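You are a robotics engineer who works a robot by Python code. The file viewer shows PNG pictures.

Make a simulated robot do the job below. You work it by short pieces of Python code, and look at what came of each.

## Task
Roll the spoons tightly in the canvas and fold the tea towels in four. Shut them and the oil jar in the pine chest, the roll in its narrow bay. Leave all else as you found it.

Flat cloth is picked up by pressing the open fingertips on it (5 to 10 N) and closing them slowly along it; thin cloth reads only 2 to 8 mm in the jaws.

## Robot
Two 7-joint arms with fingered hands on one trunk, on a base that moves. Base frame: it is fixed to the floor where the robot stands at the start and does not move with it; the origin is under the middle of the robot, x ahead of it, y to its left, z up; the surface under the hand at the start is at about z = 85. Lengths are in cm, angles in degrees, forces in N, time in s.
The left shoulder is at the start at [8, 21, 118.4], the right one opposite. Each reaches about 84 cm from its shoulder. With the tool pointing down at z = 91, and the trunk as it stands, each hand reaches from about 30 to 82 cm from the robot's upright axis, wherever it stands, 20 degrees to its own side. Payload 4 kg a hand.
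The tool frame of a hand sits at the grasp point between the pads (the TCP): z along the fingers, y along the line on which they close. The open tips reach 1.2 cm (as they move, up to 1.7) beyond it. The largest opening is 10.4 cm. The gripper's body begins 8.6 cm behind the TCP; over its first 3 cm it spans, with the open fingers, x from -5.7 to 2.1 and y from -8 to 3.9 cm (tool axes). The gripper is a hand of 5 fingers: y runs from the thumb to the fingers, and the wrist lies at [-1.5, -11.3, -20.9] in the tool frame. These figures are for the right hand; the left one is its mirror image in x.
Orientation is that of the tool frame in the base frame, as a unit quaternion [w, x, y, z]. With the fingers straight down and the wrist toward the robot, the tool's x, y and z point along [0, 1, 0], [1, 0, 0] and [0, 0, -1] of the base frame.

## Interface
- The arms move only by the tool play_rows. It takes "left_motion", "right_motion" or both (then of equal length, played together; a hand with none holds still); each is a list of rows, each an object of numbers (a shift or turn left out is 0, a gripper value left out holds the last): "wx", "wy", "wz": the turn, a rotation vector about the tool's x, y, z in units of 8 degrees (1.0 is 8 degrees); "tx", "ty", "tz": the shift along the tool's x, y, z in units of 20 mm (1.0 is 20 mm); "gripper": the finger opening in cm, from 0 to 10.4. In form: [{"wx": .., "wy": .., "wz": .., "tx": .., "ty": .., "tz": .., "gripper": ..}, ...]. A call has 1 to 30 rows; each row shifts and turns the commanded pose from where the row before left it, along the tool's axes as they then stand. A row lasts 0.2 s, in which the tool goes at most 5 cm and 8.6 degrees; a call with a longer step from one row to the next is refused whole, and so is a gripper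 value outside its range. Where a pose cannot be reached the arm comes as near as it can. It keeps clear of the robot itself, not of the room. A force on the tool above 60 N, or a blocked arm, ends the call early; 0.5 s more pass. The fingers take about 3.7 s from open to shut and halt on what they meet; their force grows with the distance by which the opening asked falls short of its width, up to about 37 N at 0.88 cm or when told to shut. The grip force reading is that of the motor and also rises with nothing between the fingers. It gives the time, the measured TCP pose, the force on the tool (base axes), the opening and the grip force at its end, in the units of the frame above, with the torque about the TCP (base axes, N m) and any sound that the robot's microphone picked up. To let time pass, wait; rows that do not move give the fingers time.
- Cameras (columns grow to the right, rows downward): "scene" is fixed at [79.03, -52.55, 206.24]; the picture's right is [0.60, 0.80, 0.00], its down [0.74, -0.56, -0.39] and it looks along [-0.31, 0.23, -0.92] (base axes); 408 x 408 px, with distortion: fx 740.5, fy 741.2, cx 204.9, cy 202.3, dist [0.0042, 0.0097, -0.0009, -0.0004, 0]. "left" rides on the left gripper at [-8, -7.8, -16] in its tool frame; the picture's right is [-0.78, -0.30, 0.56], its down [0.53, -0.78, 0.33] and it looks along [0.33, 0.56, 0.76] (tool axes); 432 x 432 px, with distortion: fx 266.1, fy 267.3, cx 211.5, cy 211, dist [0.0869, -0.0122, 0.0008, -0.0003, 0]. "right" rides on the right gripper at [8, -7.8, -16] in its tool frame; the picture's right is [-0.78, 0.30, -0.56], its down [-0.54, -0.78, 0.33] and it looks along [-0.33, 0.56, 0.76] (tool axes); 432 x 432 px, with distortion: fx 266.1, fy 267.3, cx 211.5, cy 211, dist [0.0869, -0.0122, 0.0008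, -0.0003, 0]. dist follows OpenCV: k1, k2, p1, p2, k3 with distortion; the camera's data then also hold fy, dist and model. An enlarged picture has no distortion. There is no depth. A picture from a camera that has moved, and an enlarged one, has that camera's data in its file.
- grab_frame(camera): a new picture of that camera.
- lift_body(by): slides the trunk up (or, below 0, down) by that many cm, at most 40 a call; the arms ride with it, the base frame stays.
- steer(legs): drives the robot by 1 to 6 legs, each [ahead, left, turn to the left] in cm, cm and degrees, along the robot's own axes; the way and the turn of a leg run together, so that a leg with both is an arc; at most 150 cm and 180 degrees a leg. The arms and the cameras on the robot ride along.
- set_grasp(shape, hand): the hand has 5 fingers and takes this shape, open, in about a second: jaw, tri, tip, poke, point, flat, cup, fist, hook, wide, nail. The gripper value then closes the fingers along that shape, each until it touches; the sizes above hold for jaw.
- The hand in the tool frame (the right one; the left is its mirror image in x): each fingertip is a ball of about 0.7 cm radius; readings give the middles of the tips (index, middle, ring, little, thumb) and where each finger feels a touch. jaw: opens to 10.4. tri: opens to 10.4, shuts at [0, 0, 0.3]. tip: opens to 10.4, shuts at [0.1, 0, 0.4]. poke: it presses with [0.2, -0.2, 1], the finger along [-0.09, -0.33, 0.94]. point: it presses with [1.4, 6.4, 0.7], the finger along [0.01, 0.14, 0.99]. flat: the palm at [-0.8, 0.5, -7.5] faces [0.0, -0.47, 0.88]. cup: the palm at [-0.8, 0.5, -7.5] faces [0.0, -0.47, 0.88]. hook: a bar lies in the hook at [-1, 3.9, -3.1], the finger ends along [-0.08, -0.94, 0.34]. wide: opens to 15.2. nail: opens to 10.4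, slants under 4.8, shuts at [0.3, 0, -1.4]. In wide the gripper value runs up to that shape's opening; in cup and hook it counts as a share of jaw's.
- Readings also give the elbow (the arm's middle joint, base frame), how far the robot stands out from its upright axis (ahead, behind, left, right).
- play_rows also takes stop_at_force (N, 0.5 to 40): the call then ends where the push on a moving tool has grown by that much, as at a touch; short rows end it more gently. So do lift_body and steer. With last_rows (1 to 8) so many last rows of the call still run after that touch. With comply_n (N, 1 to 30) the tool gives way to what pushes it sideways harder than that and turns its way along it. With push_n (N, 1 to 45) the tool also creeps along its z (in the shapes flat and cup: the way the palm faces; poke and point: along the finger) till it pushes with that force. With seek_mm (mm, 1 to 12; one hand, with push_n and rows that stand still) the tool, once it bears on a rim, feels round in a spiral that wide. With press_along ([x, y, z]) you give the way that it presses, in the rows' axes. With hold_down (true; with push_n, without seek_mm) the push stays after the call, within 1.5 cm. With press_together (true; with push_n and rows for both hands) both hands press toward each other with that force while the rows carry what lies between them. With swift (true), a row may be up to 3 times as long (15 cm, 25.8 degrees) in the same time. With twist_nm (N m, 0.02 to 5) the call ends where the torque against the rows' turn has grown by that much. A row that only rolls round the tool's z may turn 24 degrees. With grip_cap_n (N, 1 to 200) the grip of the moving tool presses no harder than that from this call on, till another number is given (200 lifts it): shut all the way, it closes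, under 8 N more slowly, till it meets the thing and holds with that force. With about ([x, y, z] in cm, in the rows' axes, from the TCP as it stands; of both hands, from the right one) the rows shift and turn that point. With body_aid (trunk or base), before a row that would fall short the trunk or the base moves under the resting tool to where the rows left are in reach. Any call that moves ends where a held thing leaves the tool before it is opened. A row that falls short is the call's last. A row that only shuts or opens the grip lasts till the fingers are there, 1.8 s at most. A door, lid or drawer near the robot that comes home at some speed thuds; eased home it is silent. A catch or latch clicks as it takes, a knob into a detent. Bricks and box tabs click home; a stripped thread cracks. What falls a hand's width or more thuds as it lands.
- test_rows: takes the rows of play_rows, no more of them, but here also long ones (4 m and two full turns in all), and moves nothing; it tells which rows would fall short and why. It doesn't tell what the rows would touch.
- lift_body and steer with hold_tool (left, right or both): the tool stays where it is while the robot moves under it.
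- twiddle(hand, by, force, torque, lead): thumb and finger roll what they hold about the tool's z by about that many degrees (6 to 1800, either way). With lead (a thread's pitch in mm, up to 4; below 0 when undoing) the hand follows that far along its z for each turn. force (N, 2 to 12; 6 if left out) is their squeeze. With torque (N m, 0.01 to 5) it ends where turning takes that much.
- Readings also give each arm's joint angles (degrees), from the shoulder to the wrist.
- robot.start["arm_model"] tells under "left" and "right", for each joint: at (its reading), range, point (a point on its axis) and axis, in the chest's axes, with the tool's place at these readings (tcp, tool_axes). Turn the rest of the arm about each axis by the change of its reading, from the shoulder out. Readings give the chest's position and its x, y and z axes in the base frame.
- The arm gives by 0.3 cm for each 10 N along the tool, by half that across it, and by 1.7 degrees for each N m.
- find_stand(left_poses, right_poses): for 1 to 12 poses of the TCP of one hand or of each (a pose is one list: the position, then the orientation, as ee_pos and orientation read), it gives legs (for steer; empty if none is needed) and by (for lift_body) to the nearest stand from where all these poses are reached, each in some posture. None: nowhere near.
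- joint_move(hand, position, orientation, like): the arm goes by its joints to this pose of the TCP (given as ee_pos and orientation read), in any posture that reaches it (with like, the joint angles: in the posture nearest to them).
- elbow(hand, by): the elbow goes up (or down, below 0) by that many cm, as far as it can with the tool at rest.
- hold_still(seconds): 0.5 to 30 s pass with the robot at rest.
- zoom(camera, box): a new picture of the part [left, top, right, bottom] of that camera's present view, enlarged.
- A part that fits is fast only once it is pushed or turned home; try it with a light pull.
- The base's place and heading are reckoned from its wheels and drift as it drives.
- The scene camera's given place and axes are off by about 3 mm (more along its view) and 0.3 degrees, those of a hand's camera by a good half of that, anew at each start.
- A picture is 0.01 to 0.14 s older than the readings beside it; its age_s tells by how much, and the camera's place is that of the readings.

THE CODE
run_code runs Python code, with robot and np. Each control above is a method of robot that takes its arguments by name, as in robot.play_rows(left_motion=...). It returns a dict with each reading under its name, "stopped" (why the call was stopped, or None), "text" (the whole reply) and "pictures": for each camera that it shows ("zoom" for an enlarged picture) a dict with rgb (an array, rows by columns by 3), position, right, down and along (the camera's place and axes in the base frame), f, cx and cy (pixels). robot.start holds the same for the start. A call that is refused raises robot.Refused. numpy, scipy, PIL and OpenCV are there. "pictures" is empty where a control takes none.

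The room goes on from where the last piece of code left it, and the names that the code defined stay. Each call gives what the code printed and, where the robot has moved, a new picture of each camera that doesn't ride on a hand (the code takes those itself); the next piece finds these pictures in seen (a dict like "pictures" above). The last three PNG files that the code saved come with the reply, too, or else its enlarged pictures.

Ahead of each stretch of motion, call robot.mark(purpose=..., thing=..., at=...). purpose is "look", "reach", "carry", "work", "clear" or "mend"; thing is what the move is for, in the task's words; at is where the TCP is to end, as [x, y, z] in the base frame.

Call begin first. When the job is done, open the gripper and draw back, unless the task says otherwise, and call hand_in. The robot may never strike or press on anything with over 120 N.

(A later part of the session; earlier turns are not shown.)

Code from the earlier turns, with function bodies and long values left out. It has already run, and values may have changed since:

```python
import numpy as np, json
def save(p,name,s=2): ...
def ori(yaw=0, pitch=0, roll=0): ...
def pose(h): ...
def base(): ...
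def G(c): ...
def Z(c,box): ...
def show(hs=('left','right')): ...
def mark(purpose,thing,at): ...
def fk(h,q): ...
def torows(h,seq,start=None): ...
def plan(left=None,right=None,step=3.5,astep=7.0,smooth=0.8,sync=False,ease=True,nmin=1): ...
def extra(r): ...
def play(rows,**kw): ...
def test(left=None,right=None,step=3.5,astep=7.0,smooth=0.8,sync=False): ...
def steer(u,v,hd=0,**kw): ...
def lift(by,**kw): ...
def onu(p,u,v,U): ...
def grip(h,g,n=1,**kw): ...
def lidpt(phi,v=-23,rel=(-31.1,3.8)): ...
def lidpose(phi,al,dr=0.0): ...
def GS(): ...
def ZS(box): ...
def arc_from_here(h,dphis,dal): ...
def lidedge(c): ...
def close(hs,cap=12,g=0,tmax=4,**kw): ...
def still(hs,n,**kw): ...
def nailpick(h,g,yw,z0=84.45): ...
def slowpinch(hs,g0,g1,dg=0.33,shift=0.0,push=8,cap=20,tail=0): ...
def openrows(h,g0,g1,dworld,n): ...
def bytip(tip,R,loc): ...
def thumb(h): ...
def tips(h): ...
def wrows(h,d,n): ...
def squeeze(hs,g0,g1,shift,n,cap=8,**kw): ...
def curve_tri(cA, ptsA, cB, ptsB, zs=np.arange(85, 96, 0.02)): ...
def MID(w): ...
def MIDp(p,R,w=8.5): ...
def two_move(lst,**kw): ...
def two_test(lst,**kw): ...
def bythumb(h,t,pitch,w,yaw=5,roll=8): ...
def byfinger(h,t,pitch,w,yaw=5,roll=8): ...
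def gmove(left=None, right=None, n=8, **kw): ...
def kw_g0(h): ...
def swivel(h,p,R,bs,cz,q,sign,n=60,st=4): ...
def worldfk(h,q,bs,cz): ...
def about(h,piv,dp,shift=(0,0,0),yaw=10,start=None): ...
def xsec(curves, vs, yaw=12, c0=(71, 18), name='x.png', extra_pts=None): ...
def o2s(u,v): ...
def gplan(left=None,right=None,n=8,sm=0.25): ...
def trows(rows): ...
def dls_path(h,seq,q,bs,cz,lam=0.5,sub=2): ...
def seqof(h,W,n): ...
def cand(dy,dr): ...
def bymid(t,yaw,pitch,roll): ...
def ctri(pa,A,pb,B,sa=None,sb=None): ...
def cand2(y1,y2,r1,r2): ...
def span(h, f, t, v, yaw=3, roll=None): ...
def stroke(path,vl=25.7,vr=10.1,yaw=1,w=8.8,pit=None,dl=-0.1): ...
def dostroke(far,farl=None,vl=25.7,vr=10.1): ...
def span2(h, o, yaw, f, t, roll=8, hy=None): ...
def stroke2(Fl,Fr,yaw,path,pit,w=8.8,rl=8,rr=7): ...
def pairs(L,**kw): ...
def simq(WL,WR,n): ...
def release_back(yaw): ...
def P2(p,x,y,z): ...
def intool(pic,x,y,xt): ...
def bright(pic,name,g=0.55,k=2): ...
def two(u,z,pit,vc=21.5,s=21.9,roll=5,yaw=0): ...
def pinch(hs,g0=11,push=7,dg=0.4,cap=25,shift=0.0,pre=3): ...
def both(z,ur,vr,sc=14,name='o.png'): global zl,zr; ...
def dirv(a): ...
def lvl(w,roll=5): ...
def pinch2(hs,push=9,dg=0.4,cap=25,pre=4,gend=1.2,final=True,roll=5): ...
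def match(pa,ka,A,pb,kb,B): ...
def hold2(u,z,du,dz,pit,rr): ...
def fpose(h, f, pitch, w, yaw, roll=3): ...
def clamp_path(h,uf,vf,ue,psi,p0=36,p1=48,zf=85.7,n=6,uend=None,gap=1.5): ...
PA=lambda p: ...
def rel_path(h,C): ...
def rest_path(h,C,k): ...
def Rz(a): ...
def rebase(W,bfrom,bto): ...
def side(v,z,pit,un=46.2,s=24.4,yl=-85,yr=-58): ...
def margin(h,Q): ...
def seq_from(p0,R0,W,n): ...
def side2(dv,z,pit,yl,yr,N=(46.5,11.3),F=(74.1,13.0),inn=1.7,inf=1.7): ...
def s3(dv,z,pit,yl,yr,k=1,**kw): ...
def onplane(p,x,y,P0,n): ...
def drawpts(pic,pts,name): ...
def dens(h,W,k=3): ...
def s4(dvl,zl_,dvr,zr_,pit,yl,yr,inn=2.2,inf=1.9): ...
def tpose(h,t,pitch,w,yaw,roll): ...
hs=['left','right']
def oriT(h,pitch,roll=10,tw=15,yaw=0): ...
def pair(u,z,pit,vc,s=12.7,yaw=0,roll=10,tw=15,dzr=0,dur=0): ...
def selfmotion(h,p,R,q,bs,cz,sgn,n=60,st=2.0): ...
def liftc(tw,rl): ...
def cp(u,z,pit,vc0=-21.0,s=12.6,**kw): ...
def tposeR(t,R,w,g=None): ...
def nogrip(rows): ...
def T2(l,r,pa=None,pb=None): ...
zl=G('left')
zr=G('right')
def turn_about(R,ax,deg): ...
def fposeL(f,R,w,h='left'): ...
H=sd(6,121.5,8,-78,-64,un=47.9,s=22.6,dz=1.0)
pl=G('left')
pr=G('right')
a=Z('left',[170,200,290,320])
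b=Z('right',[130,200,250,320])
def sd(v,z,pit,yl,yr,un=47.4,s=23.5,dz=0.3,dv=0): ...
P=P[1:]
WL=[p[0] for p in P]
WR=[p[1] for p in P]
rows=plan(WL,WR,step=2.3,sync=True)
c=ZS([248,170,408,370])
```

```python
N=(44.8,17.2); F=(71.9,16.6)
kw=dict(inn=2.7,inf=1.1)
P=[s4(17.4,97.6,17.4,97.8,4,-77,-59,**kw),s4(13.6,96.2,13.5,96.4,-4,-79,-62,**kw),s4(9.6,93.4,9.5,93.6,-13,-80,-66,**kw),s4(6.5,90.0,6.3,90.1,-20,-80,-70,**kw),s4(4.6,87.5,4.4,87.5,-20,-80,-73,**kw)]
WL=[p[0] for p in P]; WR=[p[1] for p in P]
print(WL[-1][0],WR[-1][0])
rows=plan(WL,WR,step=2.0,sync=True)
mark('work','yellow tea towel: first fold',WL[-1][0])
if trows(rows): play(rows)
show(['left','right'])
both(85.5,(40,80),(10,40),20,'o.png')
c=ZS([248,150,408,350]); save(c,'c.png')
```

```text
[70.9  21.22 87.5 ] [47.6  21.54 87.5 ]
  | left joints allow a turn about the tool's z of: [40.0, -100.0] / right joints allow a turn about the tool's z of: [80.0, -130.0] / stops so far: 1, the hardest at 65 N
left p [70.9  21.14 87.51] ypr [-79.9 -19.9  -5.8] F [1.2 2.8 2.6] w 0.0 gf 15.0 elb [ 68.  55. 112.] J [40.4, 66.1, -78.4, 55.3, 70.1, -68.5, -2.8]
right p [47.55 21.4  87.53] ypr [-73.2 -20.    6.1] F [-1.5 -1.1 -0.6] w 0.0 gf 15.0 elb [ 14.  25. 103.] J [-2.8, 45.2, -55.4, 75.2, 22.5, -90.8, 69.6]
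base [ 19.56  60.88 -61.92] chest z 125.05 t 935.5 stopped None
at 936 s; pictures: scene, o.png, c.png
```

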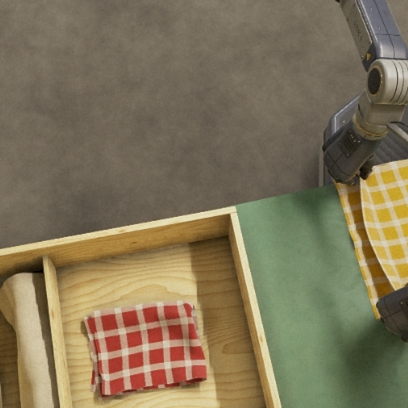

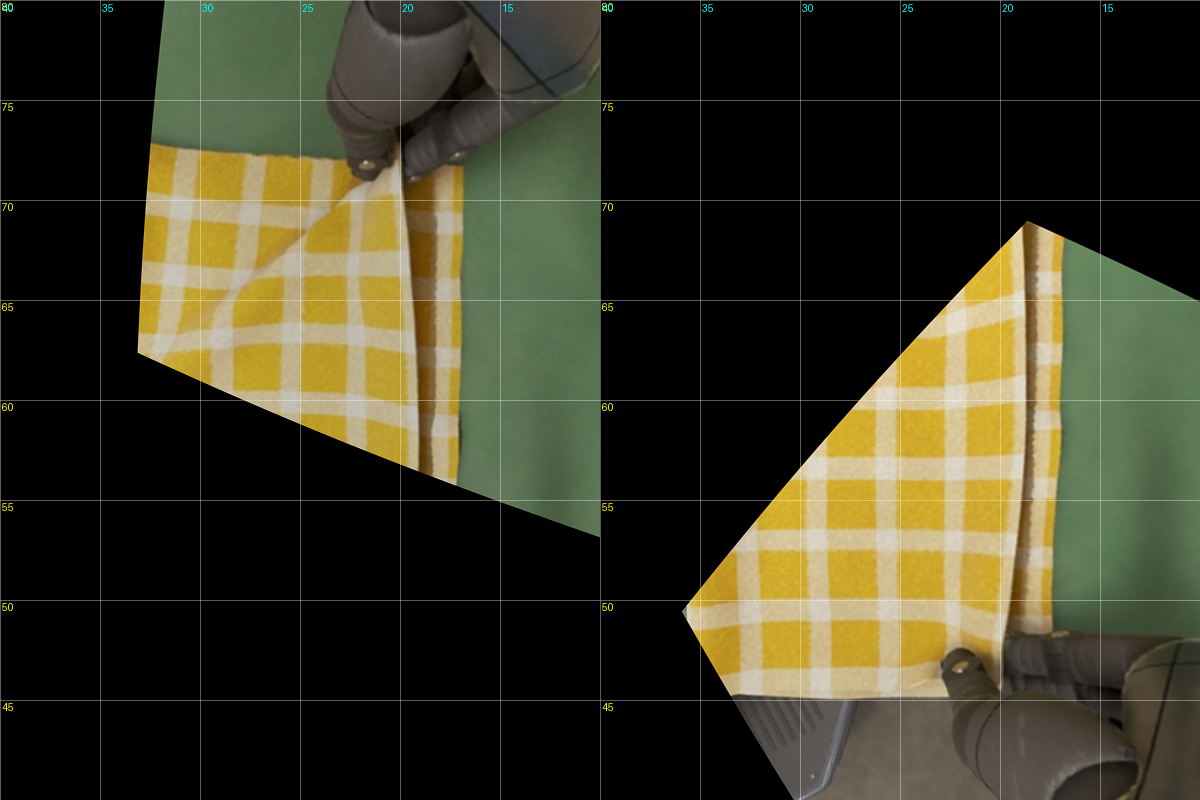

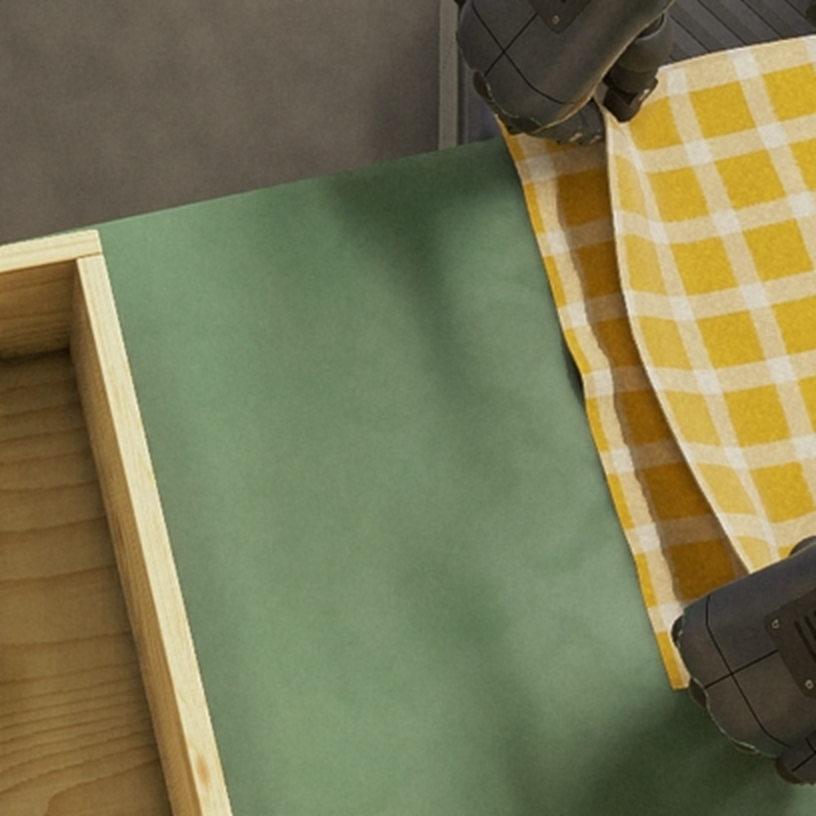

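```python
T={'left':(71.0,21.8),'right':(47.3,21.7)}; YW={'left':-80,'right':-74}; RL_={'left':-4,'right':4}
W={h:[tpose(h,T[h]+(86.8,),-10,0,YW[h],RL_[h]),tpose(h,T[h]+(86.1,),0,0,YW[h],RL_[h])] for h in T}
mark('work','yellow tea towel: press the corners down',W['left'][-1][0])
play(nogrip(gplan(W['left'],W['right'],n=4)))
show(hs); print(tips('left').round(2)[[0,1,4]]); print(tips('right').round(2)[[0,1,4]])
T={'left':(71.0,21.9,86.05),'right':(47.3,21.8,85.95)}
W={h:[tpose(h,T[h],pt,w,YW[h],RL_[h])[:2]+(g,) for pt,w,g in ((1,0,0.8),(4,1.0,1.8),(7,2.2,2.9),(9,3.4,4.0),(10,4.5,4.6))] for h in T}
mark('clear','yellow tea towel',W['left'][-1][0])
rows=gplan(W['left'],W['right'],n=10)
if trows(rows): play(rows)
show(hs)
both(85.5,(40,80),(10,40),20,'o.png')
save(Z('left',[150,170,300,320]),'a.png'); save(Z('right',[130,170,280,320]),'b.png')
```

```text
| left joints allow a turn about the tool's z of: [70.0, -140.0] / right joints allow a turn about the tool's z of: [110.0, -180.0] / stops so far: 1, the hardest at 65 N
left p [71.2  21.02 86.58] ypr [-80.    0.2  -4.3] F [-1.7  2.3  5.2] w 0.0 gf 15.7 elb [ 66.  62. 108.] J [55.3, 55.0, -79.7, 71.5, 61.2, -50.7, -5.5]
right p [47.54 21.02 86.6 ] ypr [-73.7   0.3   4.2] F [-0.  -0.9  2.8] w 0.0 gf 15.2 elb [ 12.  27. 102.] J [-1.3, 39.9, -67.5, 82.5, 0.6, -87.6, 80.0]
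base [ 19.56  60.89 -61.92] chest z 125.01 t 936.8 stopped None
[[70.93 20.57 86.05]
 [72.42 20.86 86.04]
 [71.41 21.47 86.37]]
[[47.81 20.74 86.16]
 [46.44 20.57 86.01]
 [47.25 21.71 86.28]]
  | left joints allow a turn about the tool's z of: [80.0, -160.0] / right joints allow a turn about the tool's z of: [120.0, -220.0] / stops so far: 1, the hardest at 65 N
left p [71.44 19.18 86.93] ypr [-80.    9.6  -3.7] F [-0.8  2.5  5.9] w 5.03 gf 0.1 elb [ 65.  63. 106.] J [57.6, 51.2, -79.7, 72.5, 60.7, -40.9, -9.6]
right p [48.04 18.99 86.92] ypr [-74.    9.6   3.9] F [1.6 1.7 7.9] w 5.05 gf 0.0 elb [ 12.  26. 102.] J [-0.3, 39.8, -72.3, 81.5, -8.2, -85.0, 84.3]
base [ 19.56  60.89 -61.92] chest z 125.06 t 939.4 stopped None
at 940 s; pictures: scene, o.png, a.png, b.png
```

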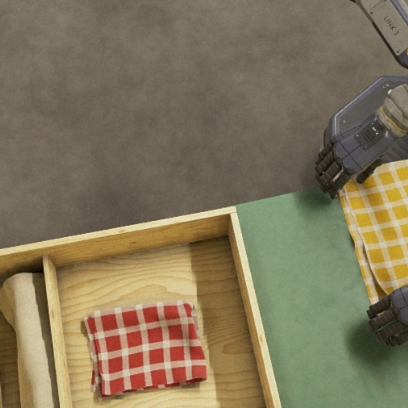

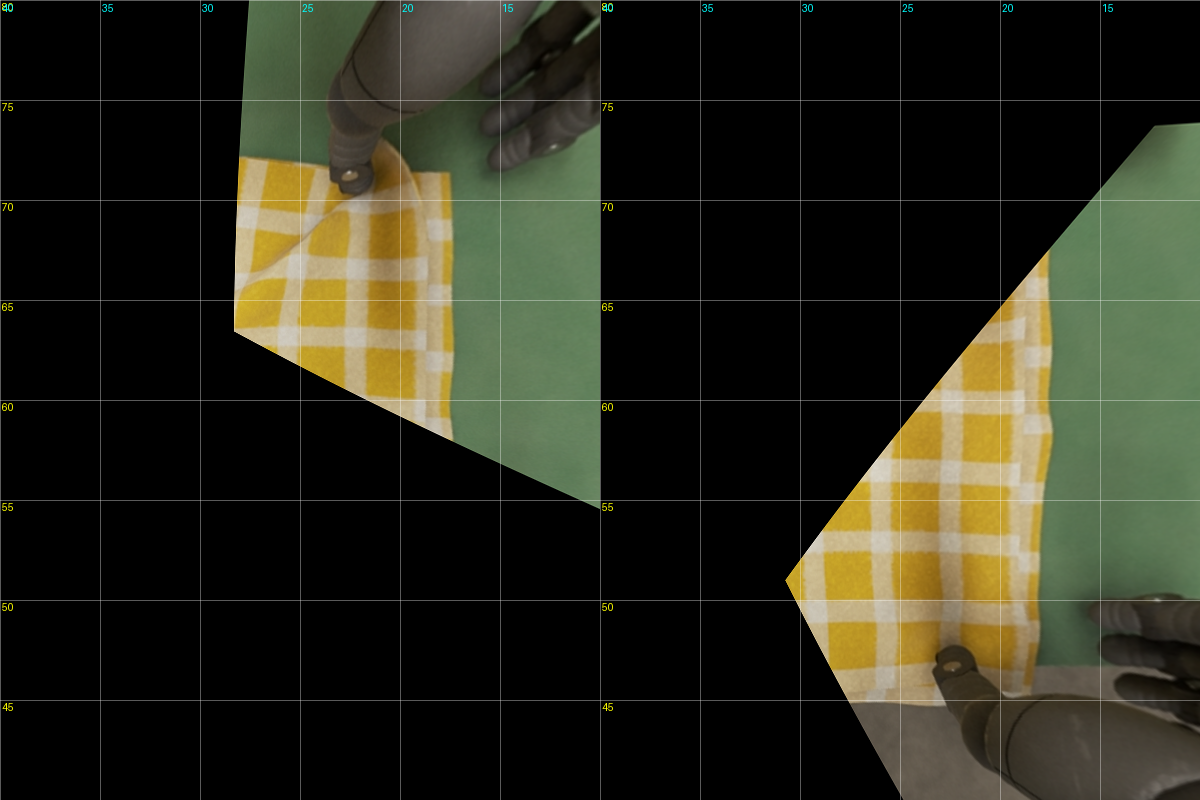

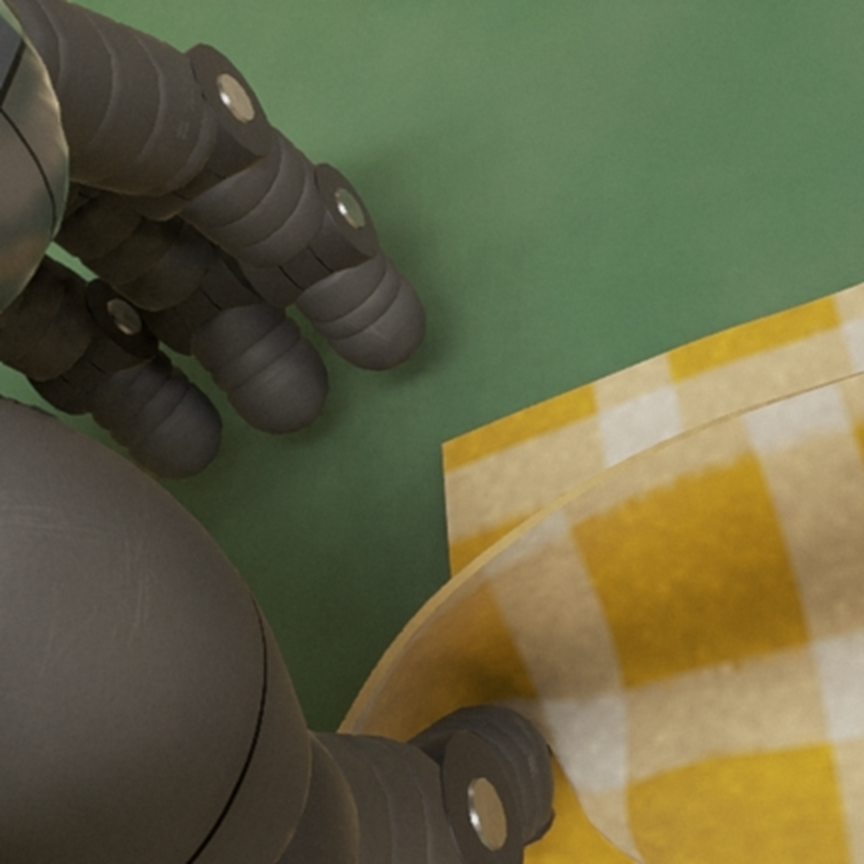

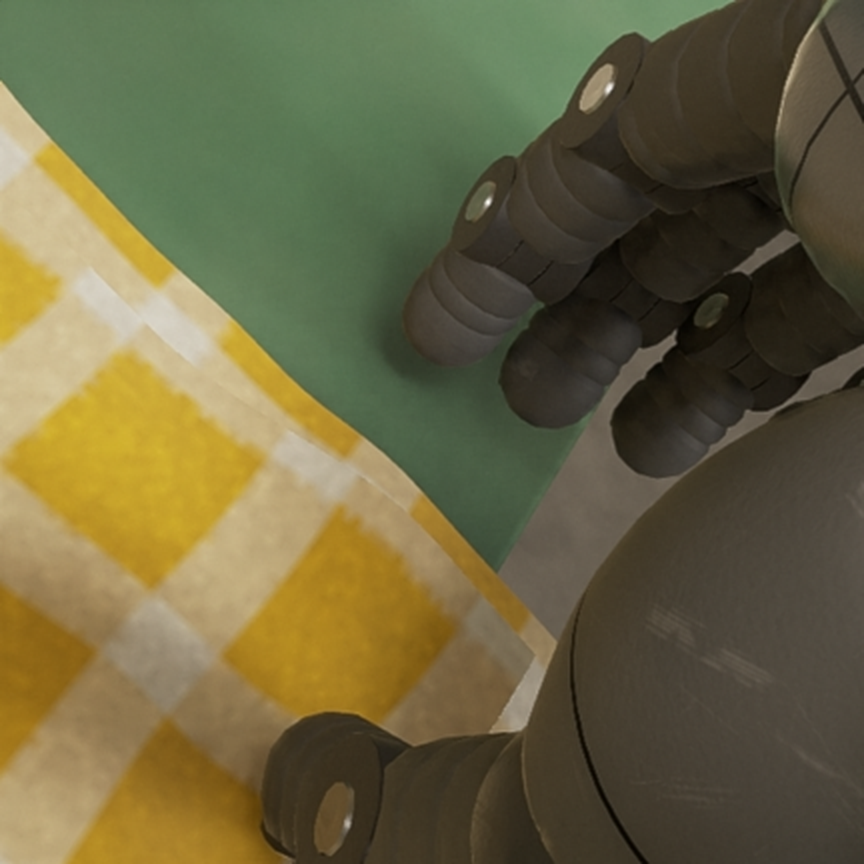

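```python
mark('clear','yellow tea towel',pose('left')[0]+[0,0,7])
lift(7)
both(85.5,(40,80),(10,40),20,'o.png')
save(Z('left',[170,190,320,340]),'a.png'); save(ZS([288,150,408,350]),'c.png')
```

```text
| stops so far: 1, the hardest at 65 N
at 942 s; pictures: scene, o.png, a.png, c.png
```

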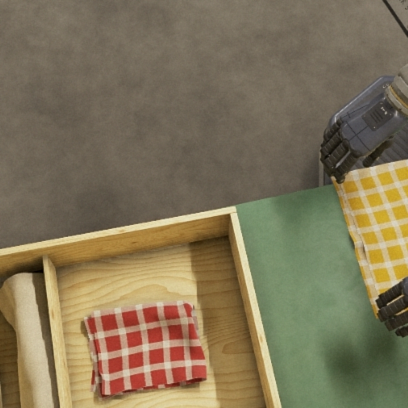

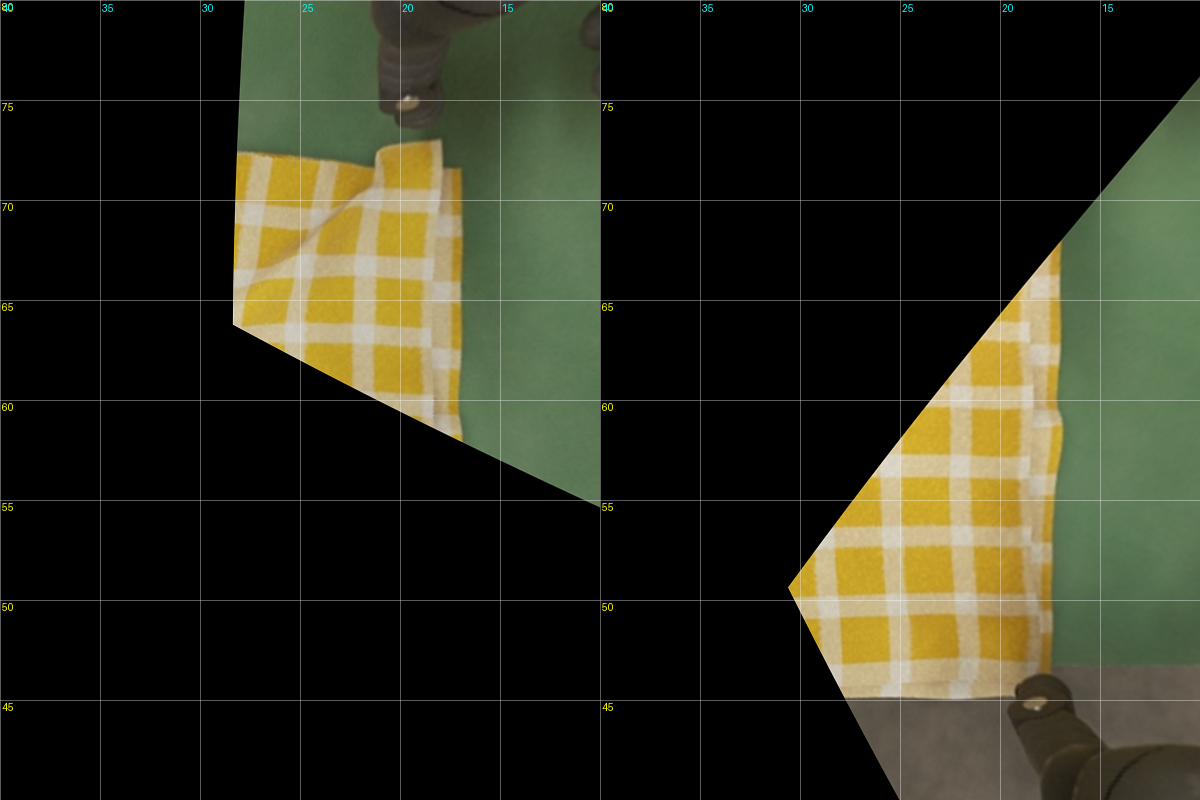

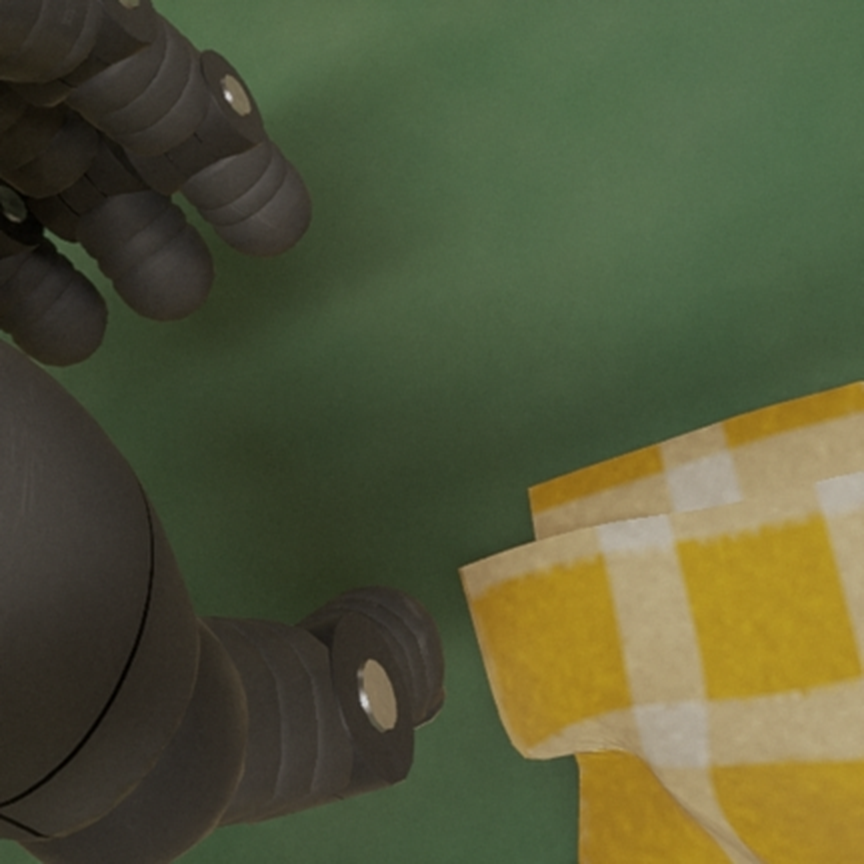

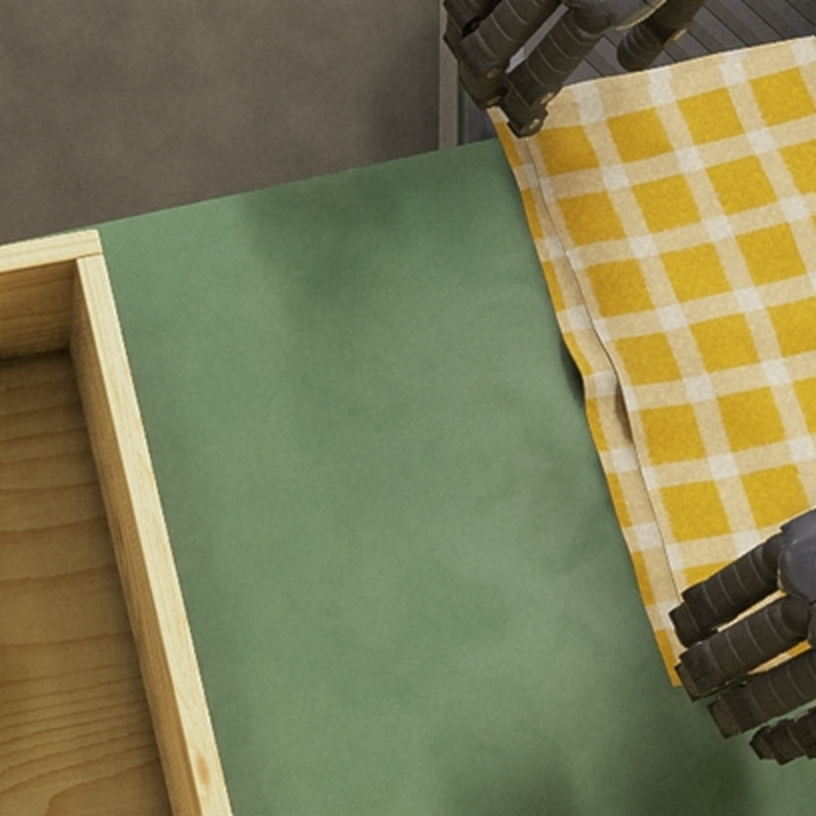

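```python
vc=26.4; B2=(-7.5,vc,0)
VF={'left':vc+6.5,'right':vc-6.5}
Cc={h:clamp_path(h,48.3,VF[h],46,22) for h in VF}
pre={h:(Cc[h][0][0]+np.array([-3,0,14.5]),Cc[h][0][1],4.0) for h in VF}
W={}
for h in VF:
    p,R=pose(h)
    W[h]=[(p+[-1.5 if h=='left' else -1,0,4],R)]+[w[:2] for w in rebase([pre[h]],B2,base())]
simq(W['left'],W['right'],14)
rows=plan(W['left'],W['right'],step=3.5,sync=True)
mark('reach','yellow tea towel: near end of the strip',pre['left'][0])
if trows(rows):
    play(rows)
    steer(*B2)
show(hs)
both(85.0,(40,78),(10,44),18,'o.png')
save(zr,'b.png')
```

```text
left
[[  57.   54.  -79.   78.   58.  -45.   -3.]
 [  97.   16. -120.  106.    4.  -25.   10.]]
right
[[   2.   41.  -71.   87.   -6.  -90.   81.]
 [  69.   41. -117.  106.  -28.  -31.   70.]]
  | left joints allow a turn about the tool's z of: [170.0, -140.0] / right joints allow a turn about the tool's z of: [140.0, -310.0] / stops so far: 1, the hardest at 65 N
  | stops so far: 1, the hardest at 65 N / cut short: leg 1
left p [42.26 32.03 99.16] ypr [-23.4  36.1  -0.1] F [-1.2 -0.8  2.1] w 4.57 gf 0.1 elb [ -2.  57. 104.] J [96.6, 18.5, -121.7, 107.2, 0.0, -24.8, 16.4]
right p [41.84 17.78 99.09] ypr [20.3 36.2  0.2] F [-1.2 -0.8  1.5] w 4.53 gf 0.1 elb [  5. -16. 111.] J [68.0, 43.5, -118.5, 106.8, -31.0, -33.1, 75.1]
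base [-8.38 25.74 -1.32] chest z 132.0 t 947.1 stopped None
at 947 s; pictures: scene, o.png, b.png
```

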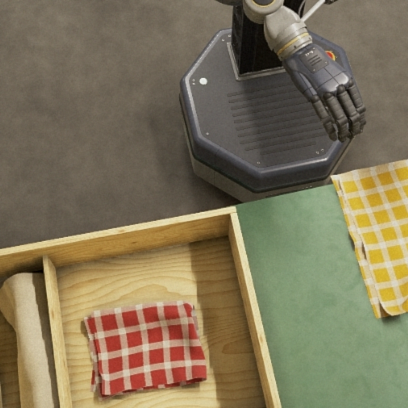

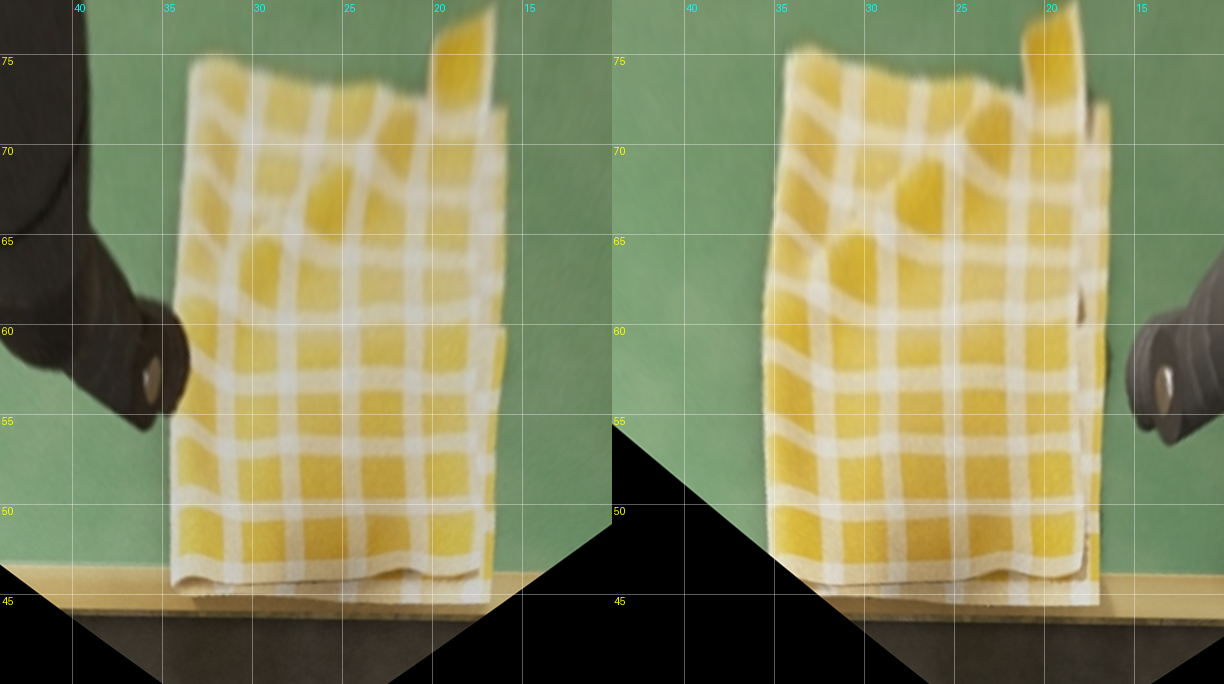

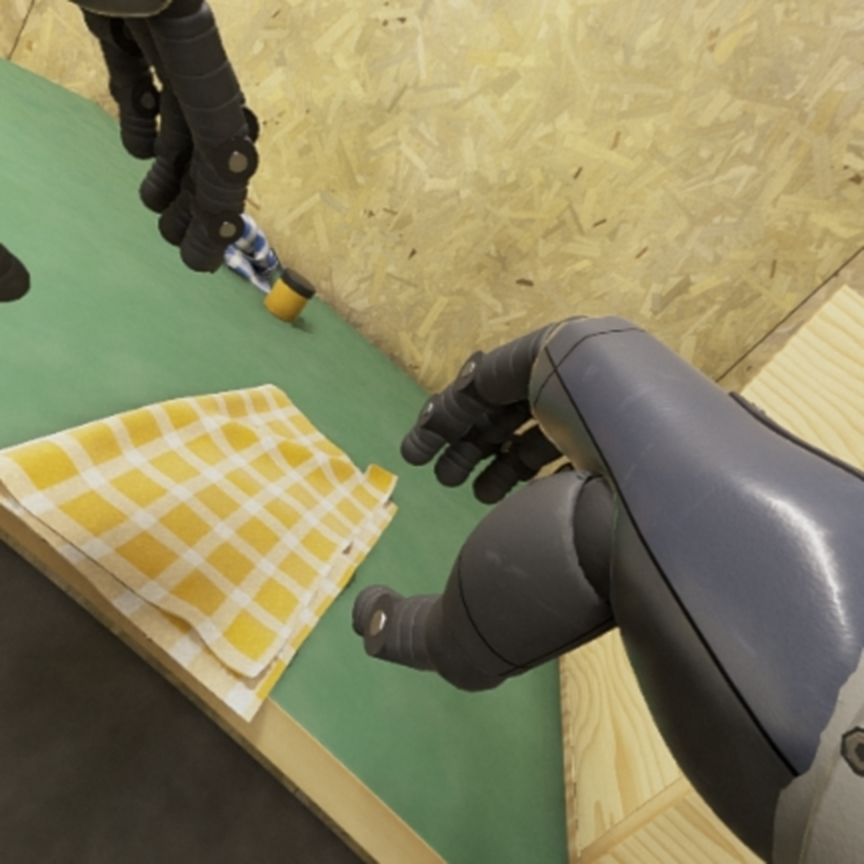

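```python
VF={'left':32.5,'right':20.0}; UE={'left':46.5,'right':46.15}; SG={'left':-1,'right':1}
Cc={h:clamp_path(h,48.1,VF[h],UE[h],22,zf=85.95) for h in VF}
W={h:[fpose(h,(46.0,VF[h],93),36,4.4,22*SG[h],0),fpose(h,(46.3,VF[h],87.6),36,4.4,22*SG[h],0),fpose(h,(48.0,VF[h],87.0),36,4.2,22*SG[h],0)] for h in VF}
mark('reach','yellow tea towel: near end of the strip',Cc['left'][0][0])
rows=gplan(W['left'],W['right'],n=9)
if trows(rows): play(rows)
show(hs); print(tips('left').round(2)[[0,1,4]]); print(tips('right').round(2)[[0,1,4]]); print([c[2] for c in Cc['left']],[c[2] for c in Cc['right']])
both(85.0,(40,56),(12,40),22,'o.png')
save(zl,'a.png'); save(zr,'b.png')
```

```text
| left joints allow a turn about the tool's z of: [300.0, 0.0] / right joints allow a turn about the tool's z of: [120.0, -300.0] / stops so far: 1, the hardest at 65 N
left p [45.59 33.27 85.57] ypr [-22.   35.8  -0. ] F [-1.2 -1.1  1.1] w 4.28 gf 0.0 elb [ -1.  54. 103.] J [85.6, 12.5, -109.1, 76.8, 2.1, -0.1, 10.3]
right p [45.68 19.4  85.65] ypr [21.8 36.1  0.3] F [-0.1 -1.2 -0.3] w 4.21 gf 0.0 elb [ -1.  -2. 103.] J [67.9, 12.1, -96.2, 74.2, -70.0, -0.9, 83.1]
base [-8.39 25.73 -1.32] chest z 131.98 t 950.2 stopped None
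[[47.72 31.8  86.85]
 [48.32 33.36 86.82]
 [43.62 34.08 83.56]]
[[47.68 20.88 86.99]
 [48.39 19.38 87.01]
 [43.69 18.53 83.66]]
[np.float64(2.73), np.float64(2.44), np.float64(2.14), np.float64(1.83), np.float64(1.5), np.float64(1.15), np.float64(0.78)] [np.float64(3.2), np.float64(2.84), np.float64(2.47), np.float64(2.08), np.float64(1.67), np.float64(1.24), np.float64(0.78)]
at 950 s; pictures: scene, o.png, a.png, b.png
```

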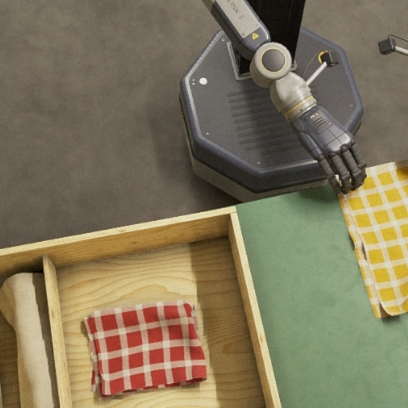

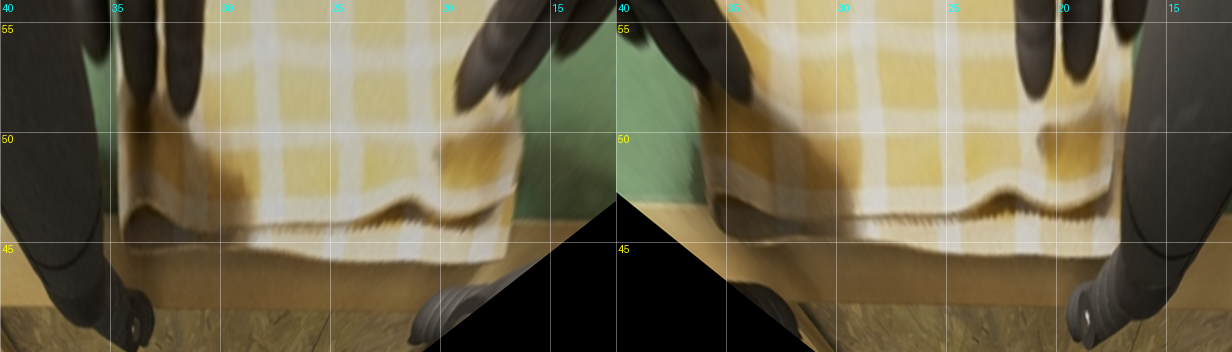

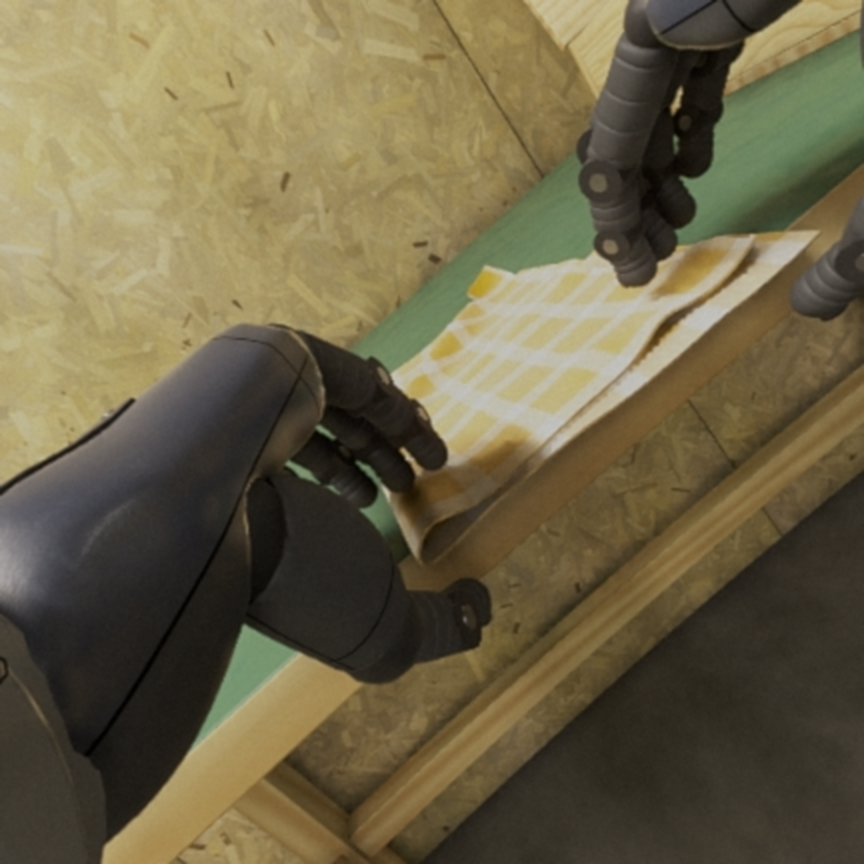

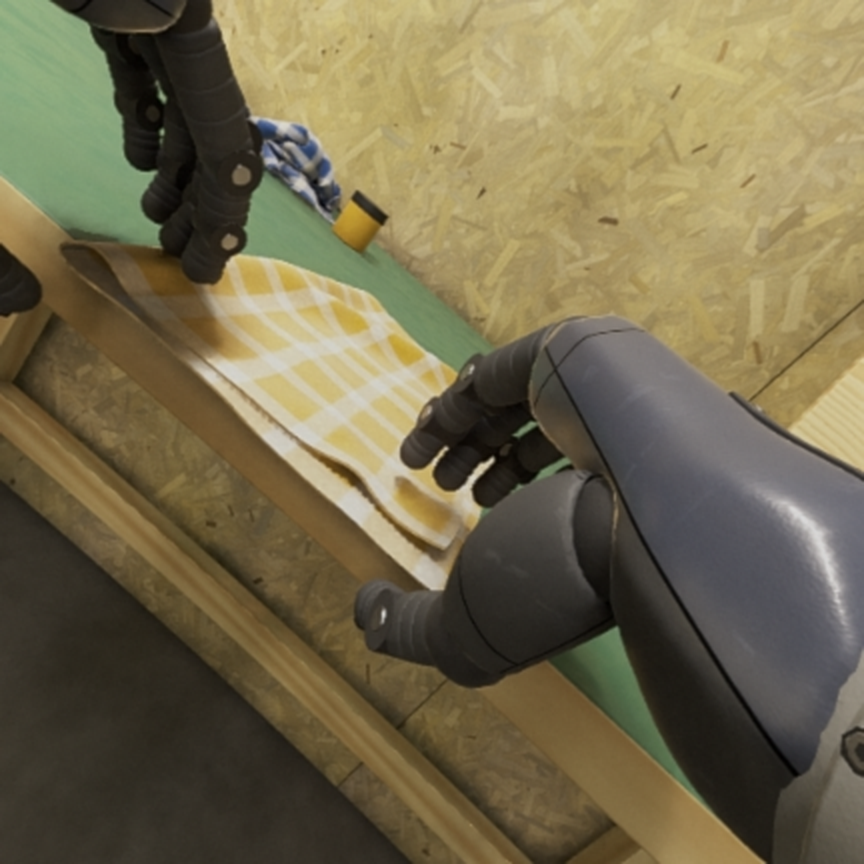

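```python
show(hs)
print(base())
for h in hs:
    print(h, np.round(tips(h),1))
    for w in Cc[h]:
        print(np.round(w[0],2), w[2])
a=G('left'); b=G('right')
save(a,'l.png'); save(b,'r.png')
import inspect
```

```text
left p [45.59 33.27 85.57] ypr [-22.   35.8  -0. ] F [-1.2 -1.1  1.1] w 4.28 gf 0.0 elb [ -1.  54. 103.] J [85.6, 12.5, -109.1, 76.8, 2.1, -0.1, 10.3]
right p [45.68 19.4  85.65] ypr [21.8 36.1  0.3] F [-0.1 -1.2 -0.3] w 4.21 gf 0.0 elb [ -1.  -2. 103.] J [67.9, 12.1, -96.2, 74.2, -70.0, -0.9, 83.1]
base [-8.39 25.73 -1.32] chest z 131.98 t 950.2 stopped None
(np.float64(-8.388967887231454), np.float64(25.726885116294188), np.float64(-1.3200000000000003))
left [[47.7 31.8 86.9]
 [48.3 33.4 86.8]
 [48.8 34.8 87.3]
 [48.8 36.5 88.4]
 [43.6 34.1 83.6]]
[46.25 32.98 85.04] 2.73
[46.14 32.92 85.07] 2.44
[46.02 32.87 85.1 ] 2.14
[45.91 32.81 85.15] 1.83
[45.79 32.76 85.22] 1.5
[45.68 32.7  85.3 ] 1.15
[45.57 32.65 85.39] 0.78
right [[47.7 20.9 87. ]
 [48.4 19.4 87. ]
 [48.9 17.6 87.3]
 [49.  16.1 88.4]
 [43.7 18.5 83.7]]
[46.07 19.45 84.91] 3.2
[45.93 19.52 84.94] 2.84
[45.79 19.59 85.  ] 2.47
[45.65 19.65 85.07] 2.08
[45.5  19.72 85.16] 1.67
[45.36 19.79 85.26] 1.24
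[45.22 19.85 85.39] 0.78
at 950 s; pictures: l.png, r.png
```

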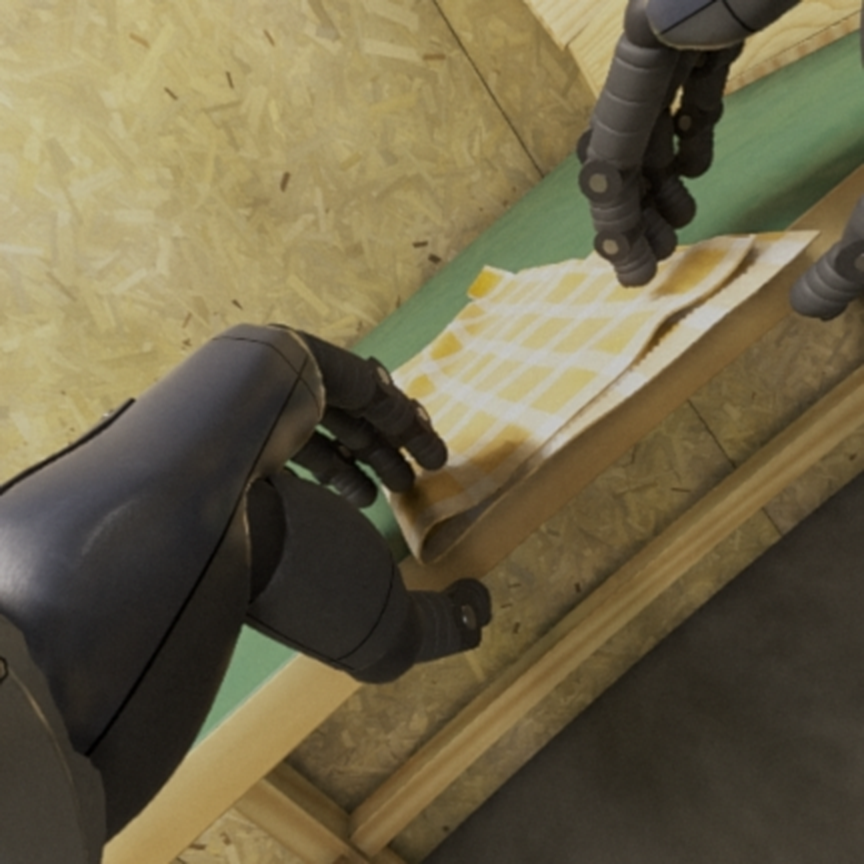

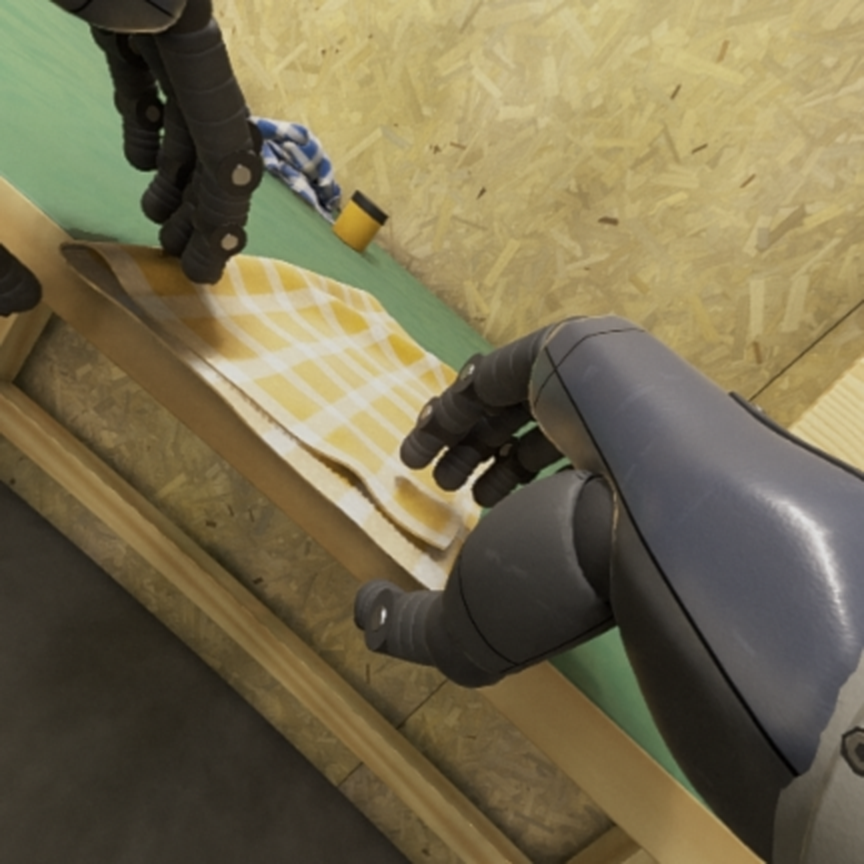

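```python
mark('reach','yellow tea towel',Cc['right'][0][0])
W={h:[(Cc[h][0][0]+np.array([0,0,0.15]),Cc[h][0][1],Cc[h][0][2])] for h in hs}
rows=gplan(W['left'],W['right'],n=4)
r=play(rows,stop_at_force=7); show(hs)
r=still(hs,5,push_n=4,press_along=PA(36)); show(hs)
for h in hs: print(h,np.round(tips(h),1))
a=G('left'); b=G('right'); save(a,'l.png'); save(b,'r.png')
```

```text
| left joints allow a turn about the tool's z of: [300.0, 0.0] / right joints allow a turn about the tool's z of: [290.0, -300.0] / stops so far: 1, the hardest at 65 N
left p [46.27 32.93 85.2 ] ypr [-22.   35.9  -0.2] F [-2.3 -0.   0.5] w 2.72 gf 7.5 elb [ -0.  54. 103.] J [78.5, 11.9, -102.2, 74.7, 2.0, 0.5, 10.2]
right p [46.01 19.4  85.05] ypr [22.1 35.7 -0.2] F [ 0.3 -0.5  1.6] w 3.08 gf 0.1 elb [ -1.  -1. 102.] J [63.8, 10.7, -90.4, 72.5, -71.1, 0.5, 82.0]
base [-8.39 25.73 -1.32] chest z 131.98 t 951.5 stopped None
  | left joints allow a turn about the tool's z of: [300.0, 0.0] / right joints allow a turn about the tool's z of: [280.0, -300.0] / stops so far: 1, the hardest at 65 N / stopped in row 5 (left hand): the held thing left the tool; the commanded pose is now the measured one
left p [46.21 32.94 84.96] ypr [-22.   35.9  -0.2] F [-1.8 -1.3  1.2] w 2.74 gf 0.1 elb [ -0.  54. 103.] J [78.5, 11.9, -102.2, 74.2, 2.0, 0.9, 10.2]
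right p [46.02 19.41 84.88] ypr [22.1 35.9 -0.2] F [-1.3 -0.8  3.2] w 3.13 gf 0.0 elb [ -1.  -0. 102.] J [62.9, 9.0, -87.2, 72.0, -72.1, 2.1, 80.6]
base [-8.39 25.73 -1.32] chest z 131.98 t 953.2 stopped stopped in row 5 (left hand): the held thing left the tool; the commanded pose is now the measured one
left [[47.7 31.7 86. ]
 [48.4 33.3 85.8]
 [48.8 34.9 86.2]
 [48.9 36.5 87.3]
 [44.8 33.5 83.4]]
right [[47.7 20.8 85.9]
 [48.4 19.2 85.9]
 [48.8 17.6 86.4]
 [48.9 15.9 87.4]
 [44.4 18.7 83.3]]
at 953 s; pictures: scene, l.png, r.png
```

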